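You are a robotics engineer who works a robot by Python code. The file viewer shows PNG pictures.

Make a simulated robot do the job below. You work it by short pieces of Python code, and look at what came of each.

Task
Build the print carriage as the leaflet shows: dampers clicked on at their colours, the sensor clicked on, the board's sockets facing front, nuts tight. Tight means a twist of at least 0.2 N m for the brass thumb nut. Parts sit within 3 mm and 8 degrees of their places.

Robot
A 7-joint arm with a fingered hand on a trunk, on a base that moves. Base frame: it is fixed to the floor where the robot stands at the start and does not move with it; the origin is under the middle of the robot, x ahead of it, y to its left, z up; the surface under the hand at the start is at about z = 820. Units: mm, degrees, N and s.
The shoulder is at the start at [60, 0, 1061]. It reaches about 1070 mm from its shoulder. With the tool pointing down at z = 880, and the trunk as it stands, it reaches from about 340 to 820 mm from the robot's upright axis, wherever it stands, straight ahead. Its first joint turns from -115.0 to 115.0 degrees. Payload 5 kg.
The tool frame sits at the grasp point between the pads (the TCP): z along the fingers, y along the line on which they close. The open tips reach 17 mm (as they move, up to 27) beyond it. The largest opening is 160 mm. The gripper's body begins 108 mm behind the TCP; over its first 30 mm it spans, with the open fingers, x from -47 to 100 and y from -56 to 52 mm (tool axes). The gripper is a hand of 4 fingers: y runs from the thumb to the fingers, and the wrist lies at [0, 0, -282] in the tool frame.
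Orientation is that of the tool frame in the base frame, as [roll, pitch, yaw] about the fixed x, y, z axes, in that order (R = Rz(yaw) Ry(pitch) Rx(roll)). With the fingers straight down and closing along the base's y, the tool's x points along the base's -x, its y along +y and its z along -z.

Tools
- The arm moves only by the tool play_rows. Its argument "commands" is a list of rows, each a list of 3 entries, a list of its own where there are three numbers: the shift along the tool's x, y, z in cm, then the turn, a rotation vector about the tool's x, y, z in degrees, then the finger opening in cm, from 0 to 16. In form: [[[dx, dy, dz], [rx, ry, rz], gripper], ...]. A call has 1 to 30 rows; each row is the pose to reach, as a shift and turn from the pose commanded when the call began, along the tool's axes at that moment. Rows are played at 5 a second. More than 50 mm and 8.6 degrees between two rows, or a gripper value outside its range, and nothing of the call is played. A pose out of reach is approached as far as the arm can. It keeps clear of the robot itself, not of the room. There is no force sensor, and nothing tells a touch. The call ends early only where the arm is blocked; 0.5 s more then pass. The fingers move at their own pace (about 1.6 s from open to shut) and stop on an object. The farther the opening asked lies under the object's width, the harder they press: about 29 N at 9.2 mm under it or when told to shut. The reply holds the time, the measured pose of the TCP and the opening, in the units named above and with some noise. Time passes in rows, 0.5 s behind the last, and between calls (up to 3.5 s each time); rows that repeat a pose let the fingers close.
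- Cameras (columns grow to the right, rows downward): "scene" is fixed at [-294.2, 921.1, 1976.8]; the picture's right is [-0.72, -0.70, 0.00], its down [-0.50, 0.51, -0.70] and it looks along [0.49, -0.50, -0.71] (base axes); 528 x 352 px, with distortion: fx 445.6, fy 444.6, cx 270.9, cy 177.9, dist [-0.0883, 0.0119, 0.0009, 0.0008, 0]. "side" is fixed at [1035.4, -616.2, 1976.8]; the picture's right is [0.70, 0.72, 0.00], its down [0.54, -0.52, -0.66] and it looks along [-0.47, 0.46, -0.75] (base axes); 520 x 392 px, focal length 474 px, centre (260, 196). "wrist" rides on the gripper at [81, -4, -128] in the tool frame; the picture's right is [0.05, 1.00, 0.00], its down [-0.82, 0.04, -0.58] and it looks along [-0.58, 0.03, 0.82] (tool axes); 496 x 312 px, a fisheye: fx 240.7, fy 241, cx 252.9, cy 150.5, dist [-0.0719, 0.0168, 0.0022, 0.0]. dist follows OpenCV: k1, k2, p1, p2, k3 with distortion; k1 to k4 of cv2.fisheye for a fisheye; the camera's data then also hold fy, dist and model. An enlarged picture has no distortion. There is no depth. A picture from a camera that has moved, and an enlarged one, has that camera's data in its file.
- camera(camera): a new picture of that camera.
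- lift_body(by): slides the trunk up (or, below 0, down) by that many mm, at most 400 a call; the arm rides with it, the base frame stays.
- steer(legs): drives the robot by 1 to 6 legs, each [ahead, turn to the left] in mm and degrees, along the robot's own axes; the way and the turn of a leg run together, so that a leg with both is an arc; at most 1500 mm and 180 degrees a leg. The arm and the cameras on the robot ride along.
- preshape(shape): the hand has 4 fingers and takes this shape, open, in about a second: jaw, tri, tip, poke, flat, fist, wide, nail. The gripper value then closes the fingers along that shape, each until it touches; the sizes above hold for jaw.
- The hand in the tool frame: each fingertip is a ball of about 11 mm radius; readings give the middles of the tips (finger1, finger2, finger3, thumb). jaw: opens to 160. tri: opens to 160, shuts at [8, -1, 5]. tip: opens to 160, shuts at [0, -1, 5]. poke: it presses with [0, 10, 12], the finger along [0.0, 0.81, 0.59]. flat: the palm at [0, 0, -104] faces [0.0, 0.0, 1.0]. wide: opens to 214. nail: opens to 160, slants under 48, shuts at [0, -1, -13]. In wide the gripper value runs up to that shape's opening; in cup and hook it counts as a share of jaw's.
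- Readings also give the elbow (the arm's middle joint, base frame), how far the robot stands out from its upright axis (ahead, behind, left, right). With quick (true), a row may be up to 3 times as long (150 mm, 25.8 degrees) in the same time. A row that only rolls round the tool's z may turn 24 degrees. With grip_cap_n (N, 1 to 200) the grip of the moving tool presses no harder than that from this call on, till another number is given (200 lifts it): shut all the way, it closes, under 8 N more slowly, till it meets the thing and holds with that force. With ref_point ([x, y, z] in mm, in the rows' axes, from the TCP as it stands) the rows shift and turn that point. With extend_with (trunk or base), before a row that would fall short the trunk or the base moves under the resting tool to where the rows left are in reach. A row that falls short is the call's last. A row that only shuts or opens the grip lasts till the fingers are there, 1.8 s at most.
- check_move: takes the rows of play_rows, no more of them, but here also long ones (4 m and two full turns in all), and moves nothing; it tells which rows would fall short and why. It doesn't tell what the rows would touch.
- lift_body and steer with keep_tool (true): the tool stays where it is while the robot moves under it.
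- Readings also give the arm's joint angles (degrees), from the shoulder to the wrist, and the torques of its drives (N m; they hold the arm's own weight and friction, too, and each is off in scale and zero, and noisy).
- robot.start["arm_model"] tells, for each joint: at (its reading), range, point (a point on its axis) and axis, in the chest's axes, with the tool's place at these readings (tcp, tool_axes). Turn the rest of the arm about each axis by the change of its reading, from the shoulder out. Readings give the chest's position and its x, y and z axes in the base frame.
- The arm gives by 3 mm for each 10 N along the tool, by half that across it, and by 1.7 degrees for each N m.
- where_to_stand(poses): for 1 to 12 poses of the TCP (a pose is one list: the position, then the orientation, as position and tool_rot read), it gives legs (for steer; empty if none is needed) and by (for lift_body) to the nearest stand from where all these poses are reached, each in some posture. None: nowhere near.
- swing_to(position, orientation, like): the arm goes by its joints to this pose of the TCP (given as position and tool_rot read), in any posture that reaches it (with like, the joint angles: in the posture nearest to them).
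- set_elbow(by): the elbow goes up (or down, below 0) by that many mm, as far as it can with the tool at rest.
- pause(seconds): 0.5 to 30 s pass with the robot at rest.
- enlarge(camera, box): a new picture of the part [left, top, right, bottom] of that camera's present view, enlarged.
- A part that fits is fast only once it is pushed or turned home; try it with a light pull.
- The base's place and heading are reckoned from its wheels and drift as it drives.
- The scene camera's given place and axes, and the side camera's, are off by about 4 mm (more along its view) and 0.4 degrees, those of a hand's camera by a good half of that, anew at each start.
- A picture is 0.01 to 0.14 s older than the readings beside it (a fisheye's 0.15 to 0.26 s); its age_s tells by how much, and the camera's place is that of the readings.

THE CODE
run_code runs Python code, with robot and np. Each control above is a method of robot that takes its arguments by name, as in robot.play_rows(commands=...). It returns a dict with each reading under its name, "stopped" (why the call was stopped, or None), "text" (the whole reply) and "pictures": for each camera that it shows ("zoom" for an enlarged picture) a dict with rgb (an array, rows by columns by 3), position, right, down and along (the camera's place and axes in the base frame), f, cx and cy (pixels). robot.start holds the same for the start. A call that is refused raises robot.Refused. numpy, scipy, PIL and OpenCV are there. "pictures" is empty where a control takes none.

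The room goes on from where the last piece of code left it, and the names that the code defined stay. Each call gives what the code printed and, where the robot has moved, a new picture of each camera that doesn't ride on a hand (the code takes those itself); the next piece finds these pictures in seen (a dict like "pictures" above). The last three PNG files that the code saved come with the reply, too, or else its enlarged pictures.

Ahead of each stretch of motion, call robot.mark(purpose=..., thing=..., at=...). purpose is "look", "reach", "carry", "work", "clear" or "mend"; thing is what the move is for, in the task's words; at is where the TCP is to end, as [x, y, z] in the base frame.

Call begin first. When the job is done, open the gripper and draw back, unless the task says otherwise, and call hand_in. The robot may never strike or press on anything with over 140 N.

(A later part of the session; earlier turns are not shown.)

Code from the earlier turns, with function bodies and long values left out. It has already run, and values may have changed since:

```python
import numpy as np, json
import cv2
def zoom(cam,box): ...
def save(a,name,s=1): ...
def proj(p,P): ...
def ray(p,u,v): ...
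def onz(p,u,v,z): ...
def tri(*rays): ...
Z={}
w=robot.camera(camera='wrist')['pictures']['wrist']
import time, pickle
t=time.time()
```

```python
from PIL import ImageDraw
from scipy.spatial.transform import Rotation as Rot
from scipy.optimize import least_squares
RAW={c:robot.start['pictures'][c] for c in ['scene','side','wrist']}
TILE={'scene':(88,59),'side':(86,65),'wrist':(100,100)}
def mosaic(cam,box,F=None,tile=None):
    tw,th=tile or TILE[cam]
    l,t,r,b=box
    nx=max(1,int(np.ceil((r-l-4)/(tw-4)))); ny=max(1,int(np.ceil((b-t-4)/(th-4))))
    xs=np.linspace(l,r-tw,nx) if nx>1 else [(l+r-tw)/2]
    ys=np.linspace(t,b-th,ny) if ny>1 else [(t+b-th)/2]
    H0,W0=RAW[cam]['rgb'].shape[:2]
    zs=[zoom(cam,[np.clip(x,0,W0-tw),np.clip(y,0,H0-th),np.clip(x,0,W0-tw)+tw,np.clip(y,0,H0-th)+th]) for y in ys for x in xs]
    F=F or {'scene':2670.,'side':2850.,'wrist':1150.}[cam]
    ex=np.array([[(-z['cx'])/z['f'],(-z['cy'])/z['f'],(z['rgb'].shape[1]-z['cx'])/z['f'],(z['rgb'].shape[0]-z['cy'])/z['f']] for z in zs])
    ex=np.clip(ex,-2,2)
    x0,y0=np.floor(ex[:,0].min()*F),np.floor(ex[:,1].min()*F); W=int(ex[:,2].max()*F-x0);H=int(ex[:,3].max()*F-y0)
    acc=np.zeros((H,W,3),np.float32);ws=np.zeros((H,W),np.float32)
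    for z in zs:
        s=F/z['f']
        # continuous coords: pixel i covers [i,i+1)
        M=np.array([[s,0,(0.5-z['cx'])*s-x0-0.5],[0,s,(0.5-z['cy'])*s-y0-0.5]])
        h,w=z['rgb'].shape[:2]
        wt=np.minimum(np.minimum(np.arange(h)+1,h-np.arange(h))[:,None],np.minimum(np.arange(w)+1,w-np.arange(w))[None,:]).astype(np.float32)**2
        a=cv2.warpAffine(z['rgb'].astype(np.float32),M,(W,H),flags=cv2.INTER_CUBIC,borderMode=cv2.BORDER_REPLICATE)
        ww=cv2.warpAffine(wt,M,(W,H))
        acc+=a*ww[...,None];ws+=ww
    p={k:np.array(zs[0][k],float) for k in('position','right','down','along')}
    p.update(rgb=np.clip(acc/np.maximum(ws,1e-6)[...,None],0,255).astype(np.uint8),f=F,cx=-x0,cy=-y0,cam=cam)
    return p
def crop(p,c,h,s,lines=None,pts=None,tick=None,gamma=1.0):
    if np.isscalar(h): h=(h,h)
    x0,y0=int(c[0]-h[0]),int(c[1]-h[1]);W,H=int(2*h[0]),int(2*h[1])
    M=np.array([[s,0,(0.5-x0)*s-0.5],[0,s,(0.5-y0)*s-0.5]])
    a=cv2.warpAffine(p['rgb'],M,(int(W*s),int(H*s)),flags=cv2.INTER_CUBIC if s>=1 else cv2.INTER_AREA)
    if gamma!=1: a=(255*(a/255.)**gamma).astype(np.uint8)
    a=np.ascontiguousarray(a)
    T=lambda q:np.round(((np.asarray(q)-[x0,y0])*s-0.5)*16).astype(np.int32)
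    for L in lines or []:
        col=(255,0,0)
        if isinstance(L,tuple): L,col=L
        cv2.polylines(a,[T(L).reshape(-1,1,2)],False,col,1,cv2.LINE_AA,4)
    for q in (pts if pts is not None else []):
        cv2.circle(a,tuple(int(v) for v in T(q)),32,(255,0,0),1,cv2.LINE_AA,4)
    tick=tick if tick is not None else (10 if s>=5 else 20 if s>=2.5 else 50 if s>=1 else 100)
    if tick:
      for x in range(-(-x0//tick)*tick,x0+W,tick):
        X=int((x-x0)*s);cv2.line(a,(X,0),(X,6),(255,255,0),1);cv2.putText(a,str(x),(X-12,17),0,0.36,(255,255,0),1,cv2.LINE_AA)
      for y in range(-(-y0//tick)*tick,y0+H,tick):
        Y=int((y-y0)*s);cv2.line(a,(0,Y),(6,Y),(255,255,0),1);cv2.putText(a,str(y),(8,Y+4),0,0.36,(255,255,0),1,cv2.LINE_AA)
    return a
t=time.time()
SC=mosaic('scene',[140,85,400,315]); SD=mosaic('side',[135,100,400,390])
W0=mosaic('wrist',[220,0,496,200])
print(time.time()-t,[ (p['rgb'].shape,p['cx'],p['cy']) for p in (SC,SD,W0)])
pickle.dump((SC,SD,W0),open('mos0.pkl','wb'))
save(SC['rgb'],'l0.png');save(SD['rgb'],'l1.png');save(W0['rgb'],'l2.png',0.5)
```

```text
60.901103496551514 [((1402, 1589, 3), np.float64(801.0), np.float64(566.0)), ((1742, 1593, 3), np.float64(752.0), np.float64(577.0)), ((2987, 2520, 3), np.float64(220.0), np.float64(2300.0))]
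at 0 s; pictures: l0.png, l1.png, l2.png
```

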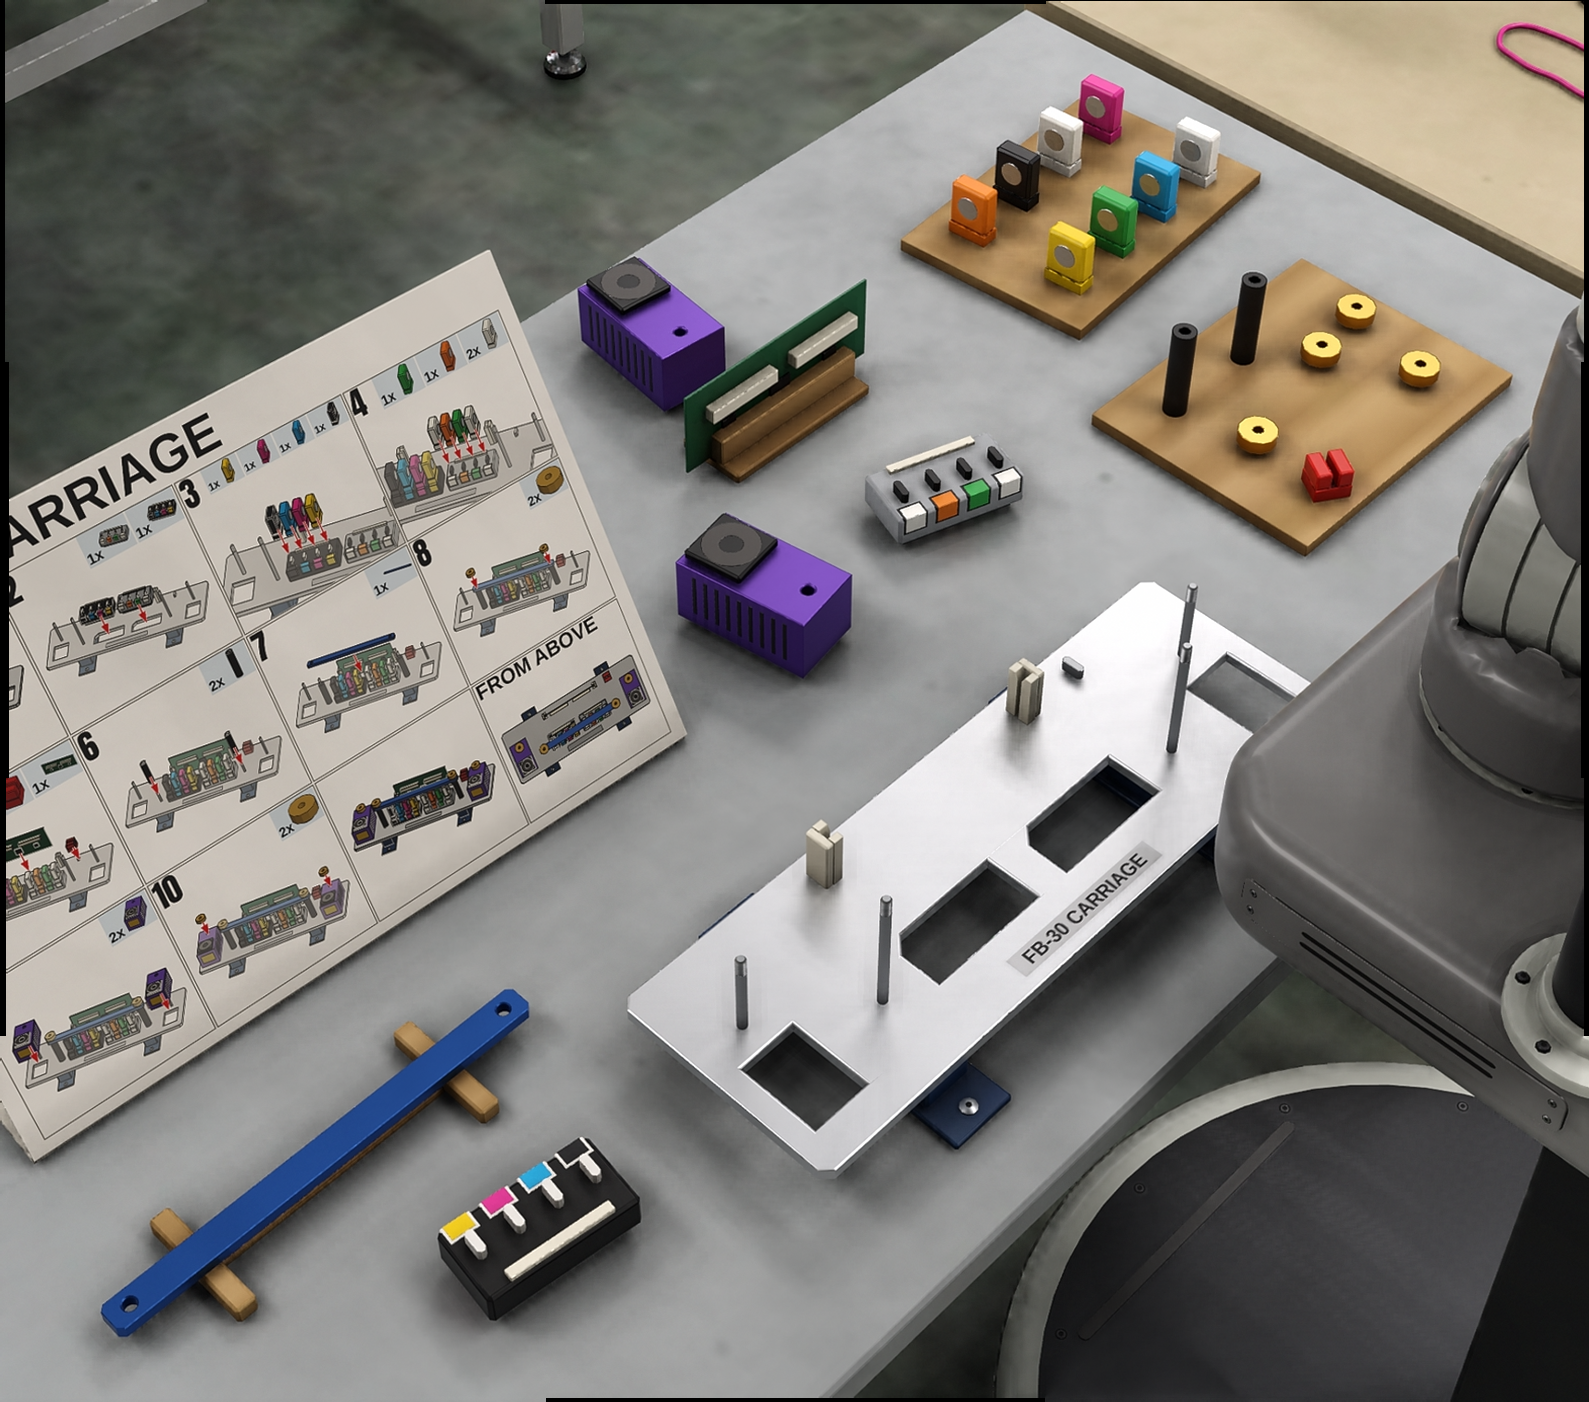

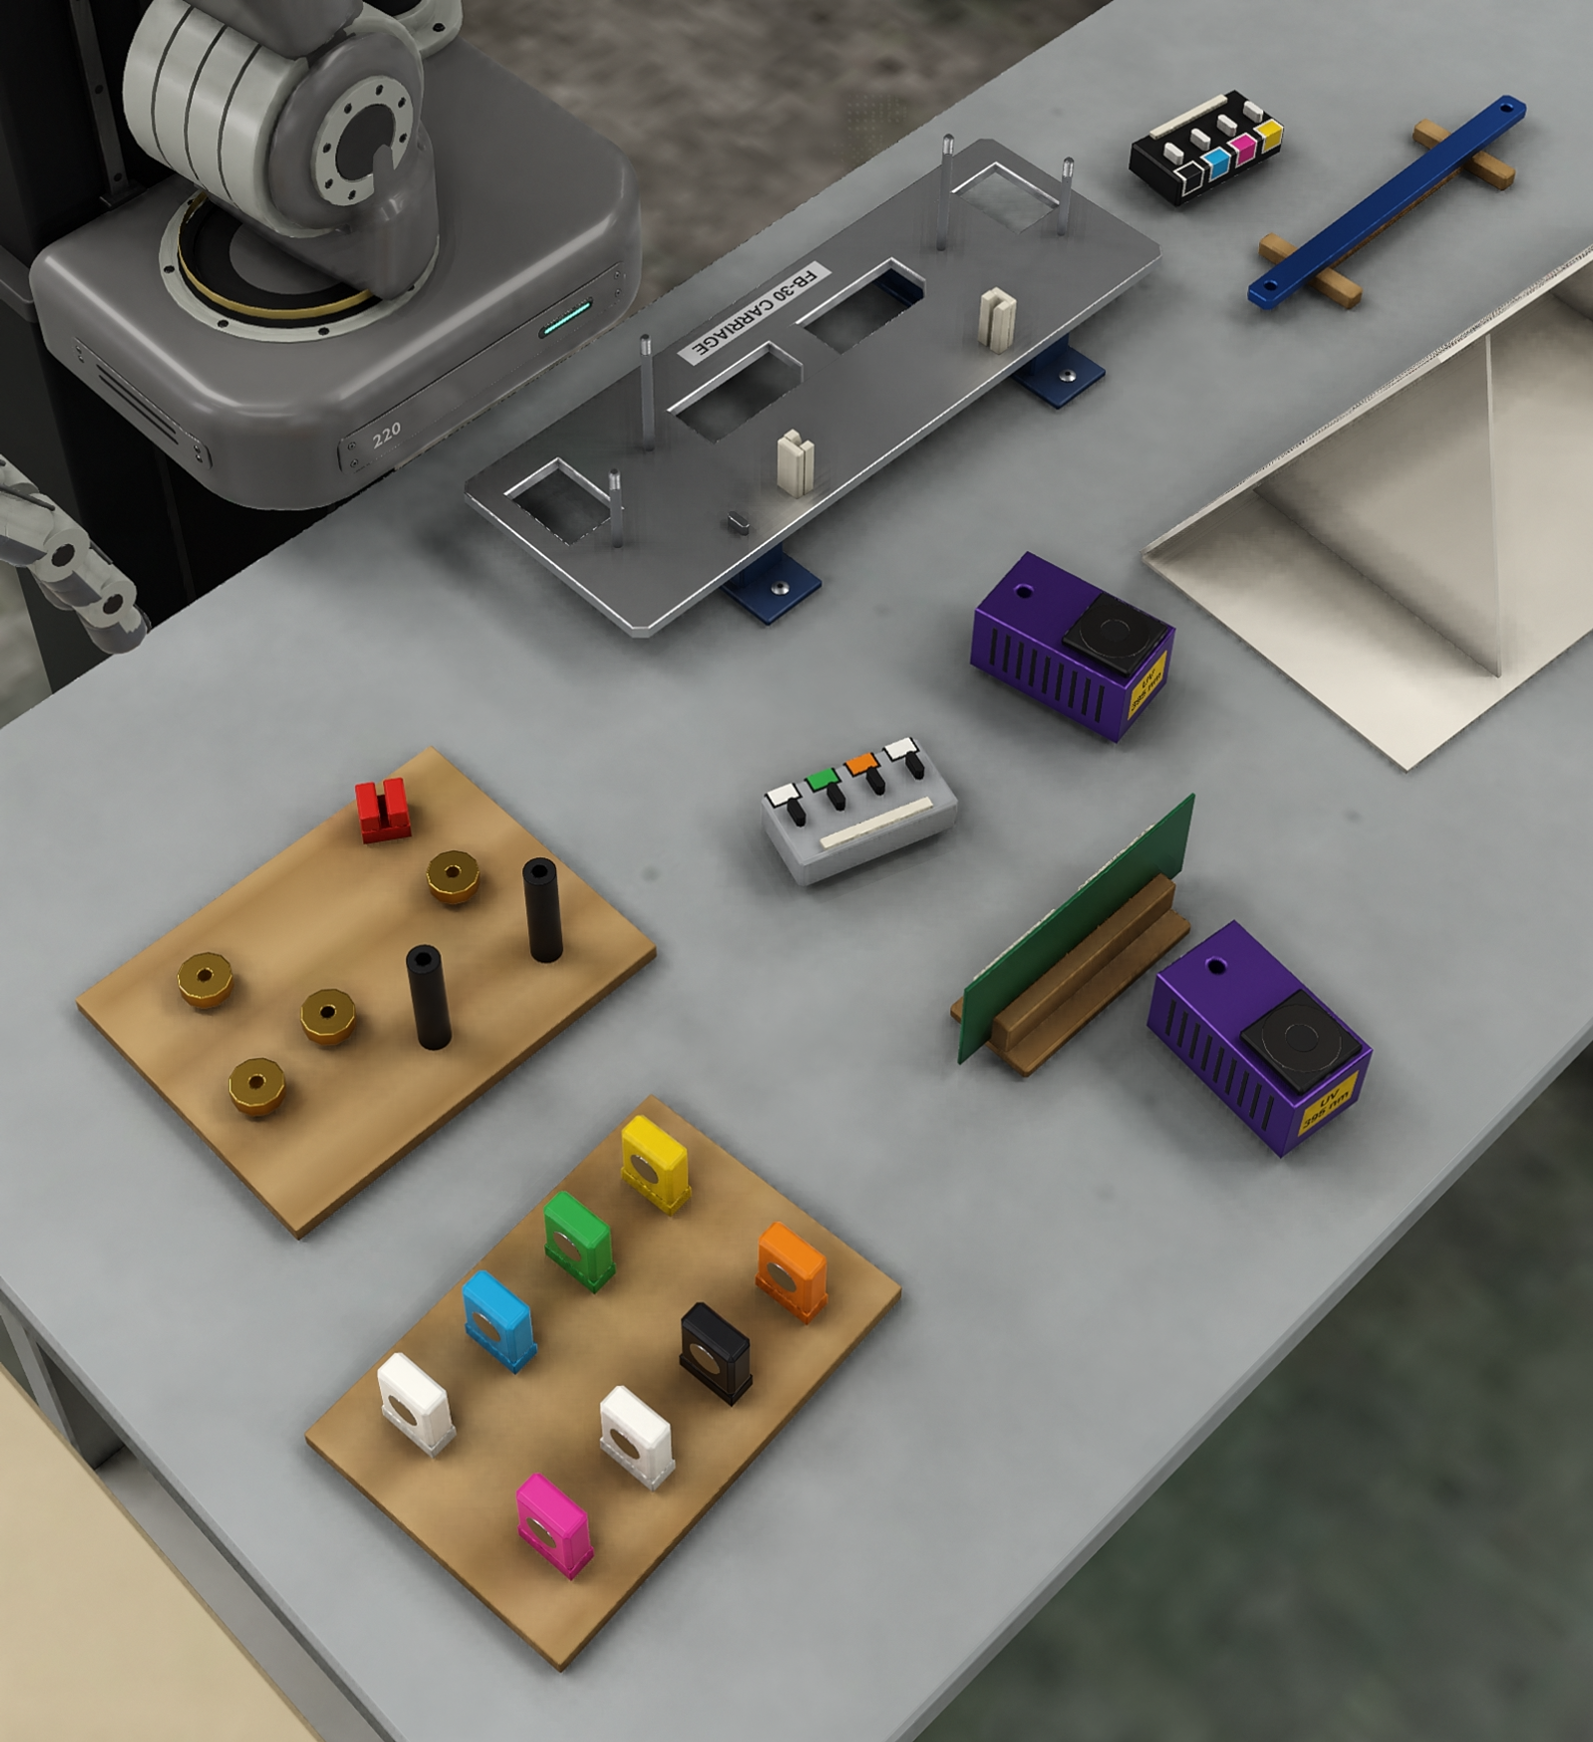

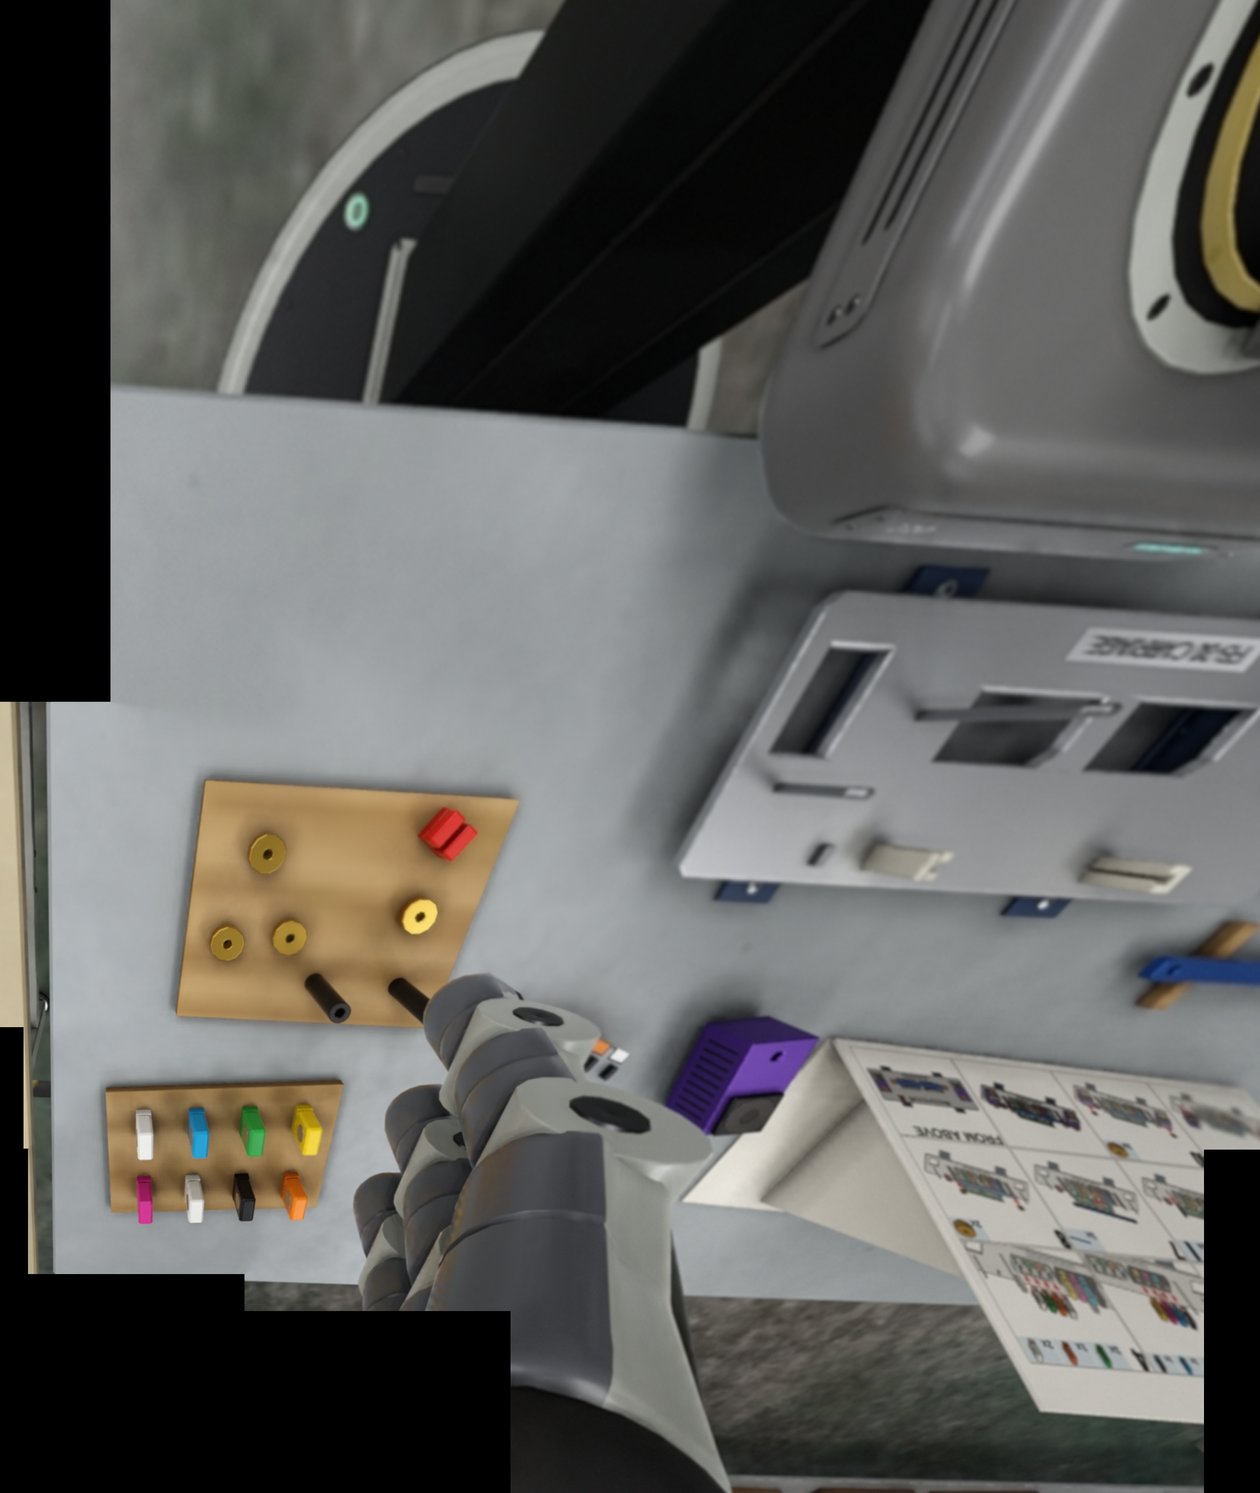

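```python
OB={'SC':dict(nutA=(1257,431),nutB=(1321,344),nutC=(1356,306),nutD=(1420,364),sp1=(1184,330),sp2=(1254,280),lamp1=(807,589),lamp2=(680,331),barN=(504,1009),barF=(130,1303),
 tLL=(741,959),tLB=(886,899),tRB=(1186,646),tRL=(1192,586),
 hL_br=(988,859),hL_fr=(1038,897),hL_fl=(940,983),hL_c1=(901,952),hL_c2=(901,934),hR_br=(1109,756),hR_fr=(1160,791),hR_fl=(1067,871),hR_c1=(1028,843),hR_c2=(1028,826),
 wL_br=(793,1023),wL_fr=(869,1083),wL_fl=(816,1129),wL_bl=(739,1069),wR_br=(1227,652),wR_bl=(1189,688),
 nt1=(1092,416),nt2=(1304,259),nt3=(1511,375),nt4=(1307,546),dt1=(902,241),dt2=(1080,331),dt3=(1260,174),bdL=(685,398),bdR=(866,280)),
'SD':dict(nutA=(452,872),nutB=(327,1012),nutC=(256,1081),nutD=(204,975),sp1=(539,871),sp2=(423,959),lamp1=(1024,591),lamp2=(1216,965),barN=(1270,286),barF=(1506,107),
 tLL=(1069,161),tLB=(948,138),tRB=(645,338),tRL=(614,472),
 hL_fl=(892,258),hL_fr=(797,323),hL_br=(841,353),hL_c1=(924,280),hL_c2=(924,297),hR_fl=(769,342),hR_fr=(667,410),hR_br=(714,442),hR_c1=(802,365),hR_c2=(802,384),
 wL_fl=(995,163),wL_br=(1021,232),wR_fl=(558,457),wR_fr=(504,494),wR_br=(571,544),
 nt1=(656,947),nt2=(298,1232),nt3=(77,1001),nt4=(432,746),dt1=(901,1289),dt2=(652,1094),dt3=(306,1435),bdL=(1194,794),bdR=(965,988)),
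'W0':{k:(2*a,2*b) for k,(a,b) in dict(nutA=(420,916),nutB=(290,938),nutC=(227,944),nutD=(267,854),sp2=(339,1012),lamp1=(779,1056),barN=(1172,969),nt2=(177,1015),nt3=(206,780),nt4=(519,799),dt2=(343,1084),dt3=(106,1091),
 wR_fr=(830,642),wR_fl=(894,647),wR_br=(770,754),hR_br=(933,762),hR_fr=(983,687),hL_fr=(1139,699),hL_br=(1083,771)).items()}}
PIC={'SC':SC,'SD':SD,'W0':W0}
def sheet(p,d,h=12,s=8,cols=8,gamma=0.8):
    ims=[]
    for k,q in d.items():
        a=crop(p,(round(q[0]),round(q[1])),h,s,pts=[q],tick=0,gamma=gamma)
        cv2.putText(a,k,(2,12),0,0.45,(0,255,0),1,cv2.LINE_AA); a[-1]=255;a[:,-1]=255
        ims.append(a)
    while len(ims)%cols: ims.append(np.zeros_like(ims[0]))
    return np.vstack([np.hstack(ims[i:i+cols]) for i in range(0,len(ims),cols)])
save(sheet(SC,OB['SC']),'l0.png');save(sheet(SD,OB['SD']),'l1.png');save(sheet(W0,OB['W0'],24,4),'l2.png')
for k in OB['SC']:
    rs=[ray(PIC[c],*OB[c][k]) for c in OB if k in OB[c]]
    if len(rs)>1:
        P,e=tri(*rs);print(k,P.round(1),e)
```

```text
nutA [ 357.1 -161.5  842.7] [0.6, 0.7, 0.1]
nutB [ 377.7 -255.6  843.7] [1.1, 1.2, 0.3]
nutC [ 384.3 -302.6  843.8] [1.4, 1.6, 0.8]
nutD [ 321.  -284.6  843. ] [1.3, 1.5, 0.9]
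sp1 [ 416.  -153.5  895.5] [0.9, 0.9]
sp2 [ 415.3 -223.4  894.6] [1.3, 1.5, 0.4]
lamp1 [443.7 153.1 871.6] [0.6, 1.3, 1.4]
lamp2 [660.1  45.7 872.1] [0.2, 0.2]
barN [368.1 453.8 839.4] [1.6, 1.6, 1.6]
barF [369.2 685.6 839.3] [2.1, 2.1]
tLL [266.  383.4 911.7] [0.7, 0.7]
tLB [226.  323.3 939.6] [0.7, 0.7]
tRB [225.8  91.7 940.3] [0.2, 0.2]
tRL [265.5  31.9 912.9] [0.5, 0.5]
hL_br [246.3 219.8 858.2] [0.3, 1.1, 1.1]
hL_fr [210.8 219.7 856.6] [0.9, 0.7, 1.3]
hL_fl [211.8 296.4 857.2] [0.0, 0.0]
hL_c1 [238.5 296.  857.9] [0.6, 0.6]
hL_c2 [247.1 286.8 856.3] [0.4, 0.4]
hR_br [246.5 120.3 858.2] [0.6, 1.0, 0.8]
hR_fr [210.2 119.3 857.1] [0.6, 0.9, 1.2]
hR_fl [211.9 196.4 857.2] [0.2, 0.2]
hR_c1 [238.5 196.6 857.7] [0.1, 0.1]
hR_c2 [247.4 187.  855.8] [0.5, 0.5]
wL_br [248.7 366.2 857.4] [0.2, 0.2]
wL_fl [196.9 401.9 856.8] [0.9, 0.9]
wR_br [247.7  14.2 858.4] [1.0, 1.3, 0.7]
nt1 [ 450.1 -113.6  827.9] [0.9, 0.9]
nt2 [ 449. -333.  829.] [3.3, 2.8, 0.7]
nt3 [ 280.5 -332.3  827.7] [1.5, 2.0, 0.6]
nt4 [ 280.8 -113.   828.5] [1.1, 1.6, 0.6]
dt1 [ 656.9 -159.2  828.9] [1.2, 1.2]
dt2 [ 508.7 -171.3  828.8] [1.2, 1.5, 0.5]
dt3 [ 527.3 -389.5  828.5] [1.9, 2.2, 0.6]
bdL [597.1 101.7 890.6] [0.2, 0.2]
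bdR [595.2 -56.3 890.6] [0.8, 0.8]
at 0 s; pictures: l0.png, l1.png, l2.png
```

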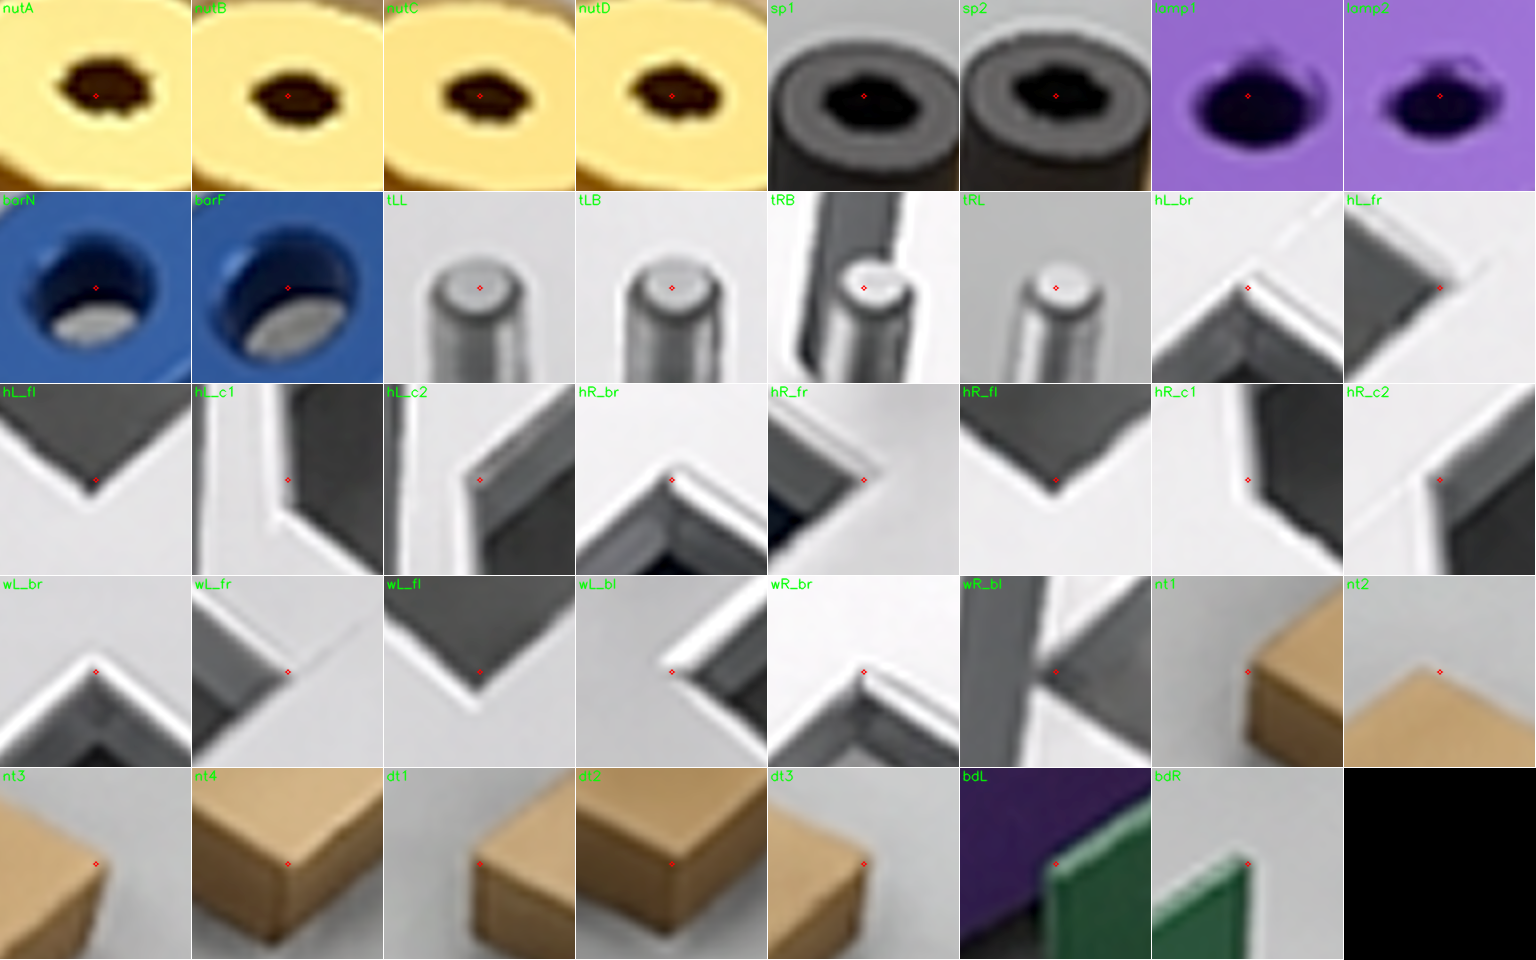

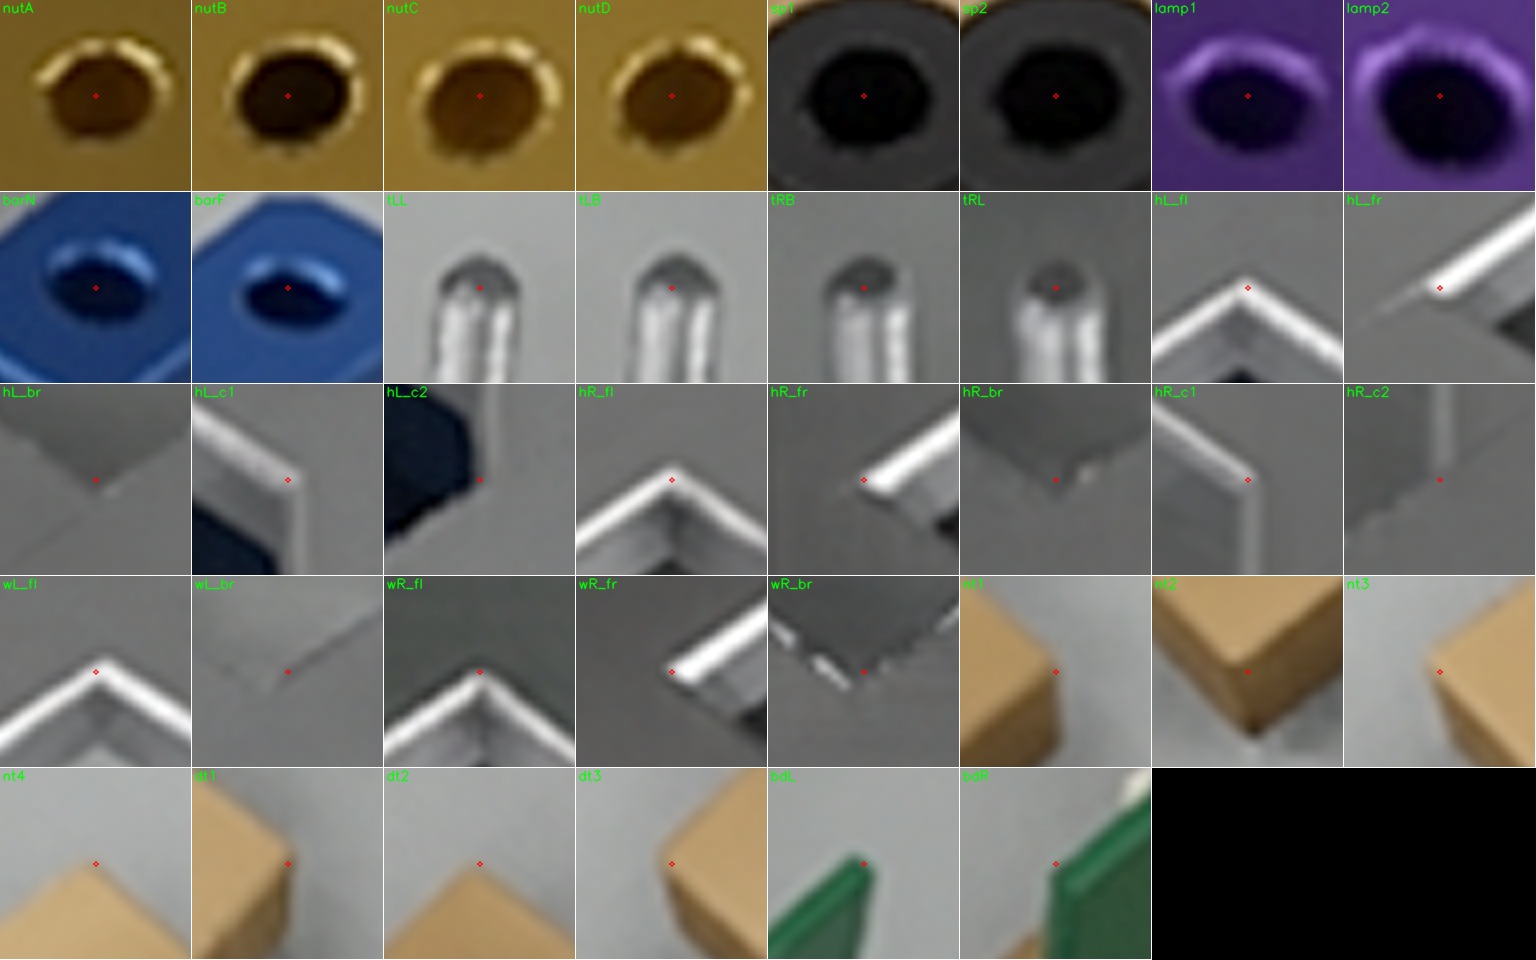

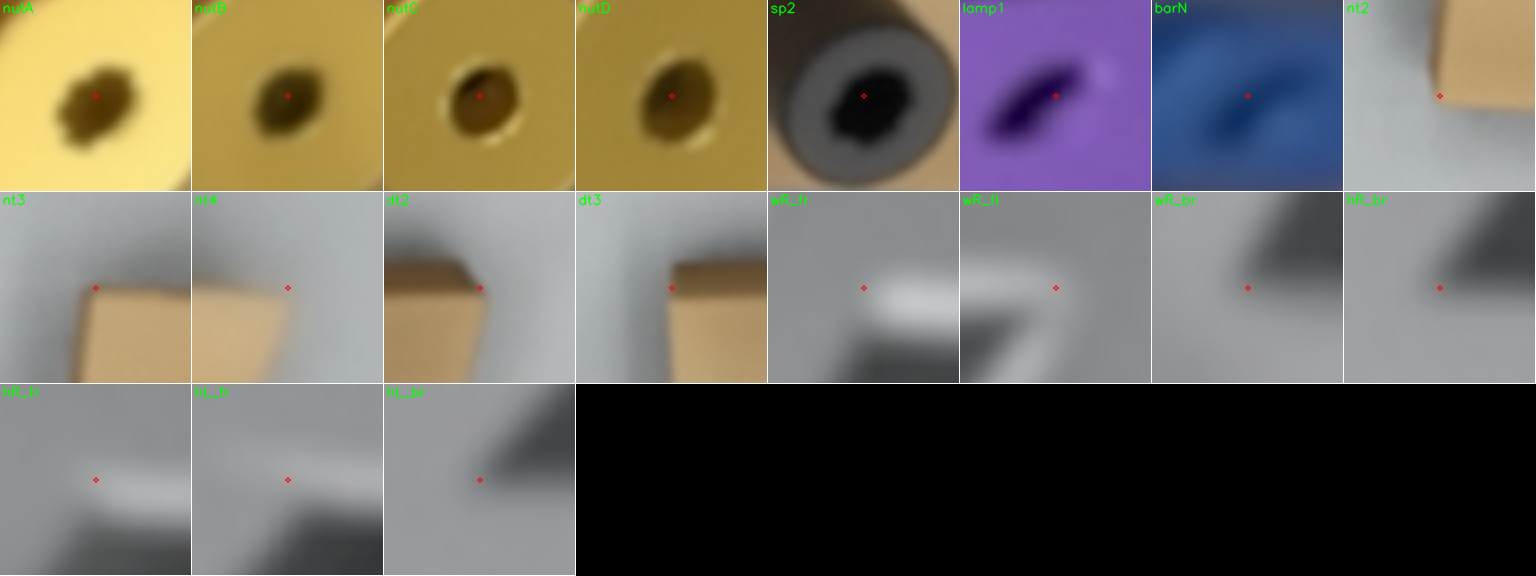

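```python
def adj(c,k,dx,dy,s=8): OB[c][k]=(OB[c][k][0]+dx/s,OB[c][k][1]+dy/s)
for k,d in dict(nutA=(9,-10),nutB=(8,4),nutC=(7,1),nutD=(6,-4),sp1=(7,8),sp2=(5,-2),lamp1=(10,5),lamp2=(1,2),barN=(-5,1),barF=(-4,9),tLL=(-4,-2),tLB=(3,-2),tRB=(7,-4),tRL=(7,-2),
  nt1=(2,-12),nt2=(-15,-6),nt3=(13,-4),nt4=(0,4),dt1=(-6,-12),dt2=(3,-6),dt3=(6,-12),bdL=(-2,6),bdR=(-3,-5)).items(): adj('SC',k,*d)
for k,d in dict(nutA=(6,-3),nutB=(4,-2),nutC=(5,5),nutD=(6,-1),sp1=(6,2),sp2=(5,1),lamp1=(1,0),lamp2=(4,4),barN=(4,-5),barF=(6,4),tLL=(0,-10),tLB=(5,-11),tRB=(3,-10),tRL=(0,-5),
  nt1=(2,-10),nt2=(-8,-5),nt3=(-15,-11),nt4=(-5,-5),dt1=(8,-8),dt2=(-5,-2),dt3=(-15,-6),bdL=(-1,-1),bdR=(3,12)).items(): adj('SD',k,*d)
for k,d in dict(nutA=(1,9),nutB=(0,6),nutC=(3,6),nutD=(7,4),sp2=(7,10),lamp1=(-14,8),barN=(8,8),nt2=(-6,9),nt3=(-7,0),nt4=(8,7),dt2=(7,6),dt3=(-2,8)).items(): adj('W0',k,*d,s=4)
def camfix(p,x):
    R=np.stack([p['right'],p['down'],p['along']],1)
    U,_,Vt=np.linalg.svd(R);R=U@Vt
    R=Rot.from_rotvec(np.radians(x[3:6])).as_matrix()@R
    q=dict(p);q.update(position=p['position']+x[:3],right=R[:,0],down=R[:,1],along=R[:,2]);return q
names=[k for k in OB['SC'] if sum(k in OB[c] for c in OB)>1]
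P0=np.array([tri(*[ray(PIC[c],*OB[c][k]) for c in OB if k in OB[c]])[0] for k in names])
groups=[['nutA','nutB','nutC','nutD'],['sp1','sp2'],['lamp1','lamp2'],['barN','barF'],['tLL','tRL'],['tLB','tRB'],['nt1','nt2','nt3','nt4','dt1','dt2','dt3'],['bdL','bdR']]
def sig(k): return 2.0 if k[0] in 'hw' else 0.8 if k[:2] in('nt','dt','bd') else 0.4
def res(x):
    cs={c:camfix(PIC[c],x[6*i:6*i+6]) for i,c in enumerate(['SC','SD','W0'])}
    P=dict(zip(names,x[18:].reshape(-1,3)));r=[]
    for c in cs:
        for k,q in OB[c].items():
            if k in P: r+=list((proj(cs[c],P[k])-q)/(sig(k)*(1 if c!='W0' else 2 if k[:2] in('nu','sp','nt','dt') else 8)))
    for g in groups:
        zz=np.array([P[k][2] for k in g]);r+=list((zz-zz.mean())/0.15)
    r+=list(x[:18]/np.array([3,3,3,.3,.3,.3]*2+[1.6,1.6,1.6,.17,.17,.17]))
    return np.array(r)
s=least_squares(res,np.r_[np.zeros(18),P0.ravel()])
print(s.x[:18].reshape(3,6).round(2),(s.fun**2).mean())
PT=dict(zip(names,s.x[18:].reshape(-1,3)))
CX={'scene':s.x[:6],'side':s.x[6:12]}
SC1=camfix(SC,s.x[:6]);SD1=camfix(SD,s.x[6:12]);W01=camfix(W0,s.x[12:18])
for k in names: print(k,PT[k].round(1),[(proj(p,PT[k])-OB[c][k]).round(1) for c,p in [('SC',SC1),('SD',SD1),('W0',W01)] if k in OB[c]])
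```

```text
[[-1.2  -3.27 -1.24  0.02  0.01  0.24]
 [ 0.93 -3.78  4.27  0.1  -0.03 -0.06]
 [ 0.07  2.01 -0.86  0.03 -0.02 -0.1 ]] 0.09119947266513777
nutA [ 358.  -160.4  844.4] [array([0.2, 0. ]), array([0.2, 0.1]), array([ 0.1, -0.1])]
nutB [ 378.4 -254.2  844.4] [array([ 0.1, -0.1]), array([0.2, 0. ]), array([-0. , -0.3])]
nutC [ 385.2 -301.2  844.4] [array([-0.1, -0.2]), array([-0.1,  0. ]), array([ 0.2, -0.2])]
nutD [ 321.9 -283.   844.4] [array([-0.1,  0. ]), array([-0. ,  0.1]), array([ 0.2, -0.1])]
sp1 [ 416.4 -151.9  895.5] [array([-0.1,  0.1]), array([-0.1,  0. ])]
sp2 [ 416.1 -221.8  895.5] [array([-0.3, -0. ]), array([-0.2, -0.2]), array([-0.3,  0.1])]
lamp1 [444.3 154.3 871.8] [array([-0.2,  0. ]), array([-0.2,  0. ]), array([-0.7, -0.6])]
lamp2 [660.8  47.9 871.7] [array([ 0.1, -0.1]), array([ 0., -0.])]
barN [368.9 455.5 840.8] [array([0.1, 0. ]), array([ 0.1, -0.1]), array([-0.6,  0.2])]
barF [368.7 687.8 840.8] [array([-0.1, -0. ]), array([-0.1,  0.1])]
tLL [265.4 385.5 914.6] [array([ 0.1, -0.1]), array([ 0.2, -0.1])]
tLB [225.4 325.4 942.6] [array([ 0.1, -0.1]), array([ 0.1, -0.1])]
tRB [225.6  93.4 942.7] [array([0.1, 0.1]), array([0. , 0.1])]
tRL [265.5  33.4 914.7] [array([0. , 0.1]), array([0. , 0.1])]
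hL_br [246.7 220.9 859.3] [array([ 0.2, -0. ]), array([0.2, 0. ]), array([-0.1, -1.4])]
hL_fr [211.7 220.9 858.4] [array([0.4, 0. ]), array([0.3, 0.2]), array([3.4, 3.3])]
hL_fl [211.6 297.9 859.4] [array([-0.6, -0. ]), array([-0.7, -0.1])]
hL_c1 [238.3 297.6 860. ] [array([0.3, 0. ]), array([0.4, 0. ])]
hL_c2 [246.9 288.4 858.4] [array([0.1, 0. ]), array([0.1, 0. ])]
hR_br [246.9 121.4 859.2] [array([-0.5, -0. ]), array([-0.4, -0. ]), array([-0.1, -1.5])]
hR_fr [211.1 120.4 858.6] [array([0.7, 0. ]), array([0.6, 0. ]), array([-0.1,  3.4])]
hR_fl [211.9 197.9 859.2] [array([-0.3,  0. ]), array([-0.3, -0. ])]
hR_c1 [238.5 198.2 859.6] [array([0.3, 0. ]), array([0.3, 0. ])]
hR_c2 [247.4 188.5 857.7] [array([-0.7, -0. ]), array([-0.8, -0.1])]
wL_br [248.3 367.8 859.6] [array([-1.5, -0.1]), array([-1.8, -0.1])]
wL_fl [196.6 403.4 859.3] [array([0.2, 0. ]), array([0.3, 0. ])]
wR_br [248.4  15.2 859.4] [array([-0.6,  0. ]), array([-0.5, -0.2]), array([-1.6,  0.1])]
nt1 [ 450.9 -112.2  829.7] [array([ 0.1, -0.1]), array([ 0.1, -0. ])]
nt2 [ 450.6 -331.6  829.7] [array([-0.8,  0.1]), array([-0.5, -0.1]), array([ 0.1, -0. ])]
nt3 [ 280.9 -331.4  829.7] [array([0.4, 0.1]), array([-0.2,  0.1]), array([0.8, 0.9])]
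nt4 [ 281.4 -111.4  829.7] [array([-0. ,  0.4]), array([-0. ,  0.1]), array([-0.3,  0.1])]
dt1 [ 658.4 -157.3  829.7] [array([ 0. , -0.1]), array([ 0., -0.])]
dt2 [ 509.4 -169.7  829.7] [array([0. , 0.1]), array([-0., -0.]), array([-0.1,  0.2])]
dt3 [ 528.3 -388.6  829.7] [array([0.3, 0.1]), array([ 0.1, -0.2]), array([-0.4,  1.3])]
bdL [597.2 104.2 890.5] [array([0.2, 0. ]), array([0.1, 0. ])]
bdR [596.5 -54.9 890.5] [array([ 0.2, -0. ]), array([ 0.2, -0. ])]
at 0 s; pictures: none, as the robot has not moved
```

```python
def two(P,h=(110,90),s=4.5,lines=None,pts=None,pics=None,gamma=0.7,tick=None):
    ims=[]
    for p in pics or (SC1,SD1):
        c=proj(p,P)
        Ls=[(proj(p,L[0]),L[1]) if isinstance(L,tuple) else proj(p,L) for L in lines or []]
        ims.append(crop(p,c,h,s,lines=Ls,pts=None if pts is None else proj(p,np.array(pts)),gamma=gamma,tick=tick))
    return np.hstack(ims)
Pb,_=tri(ray(SC1,540,1225),ray(SD1,1207,148)); Pg,_=tri(ray(SC1,945,488),ray(SD1,860,810))
print(Pb,Pg)
save(two(Pb,(115,105),4,gamma=0.55),'l0.png');save(two(Pg,(110,90),4.2,gamma=1),'l1.png')
```

```text
[262.89252443 525.20344681 839.60284644] [466.8351454   11.13644223 838.99732809]
at 0 s; pictures: l0.png, l1.png
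```

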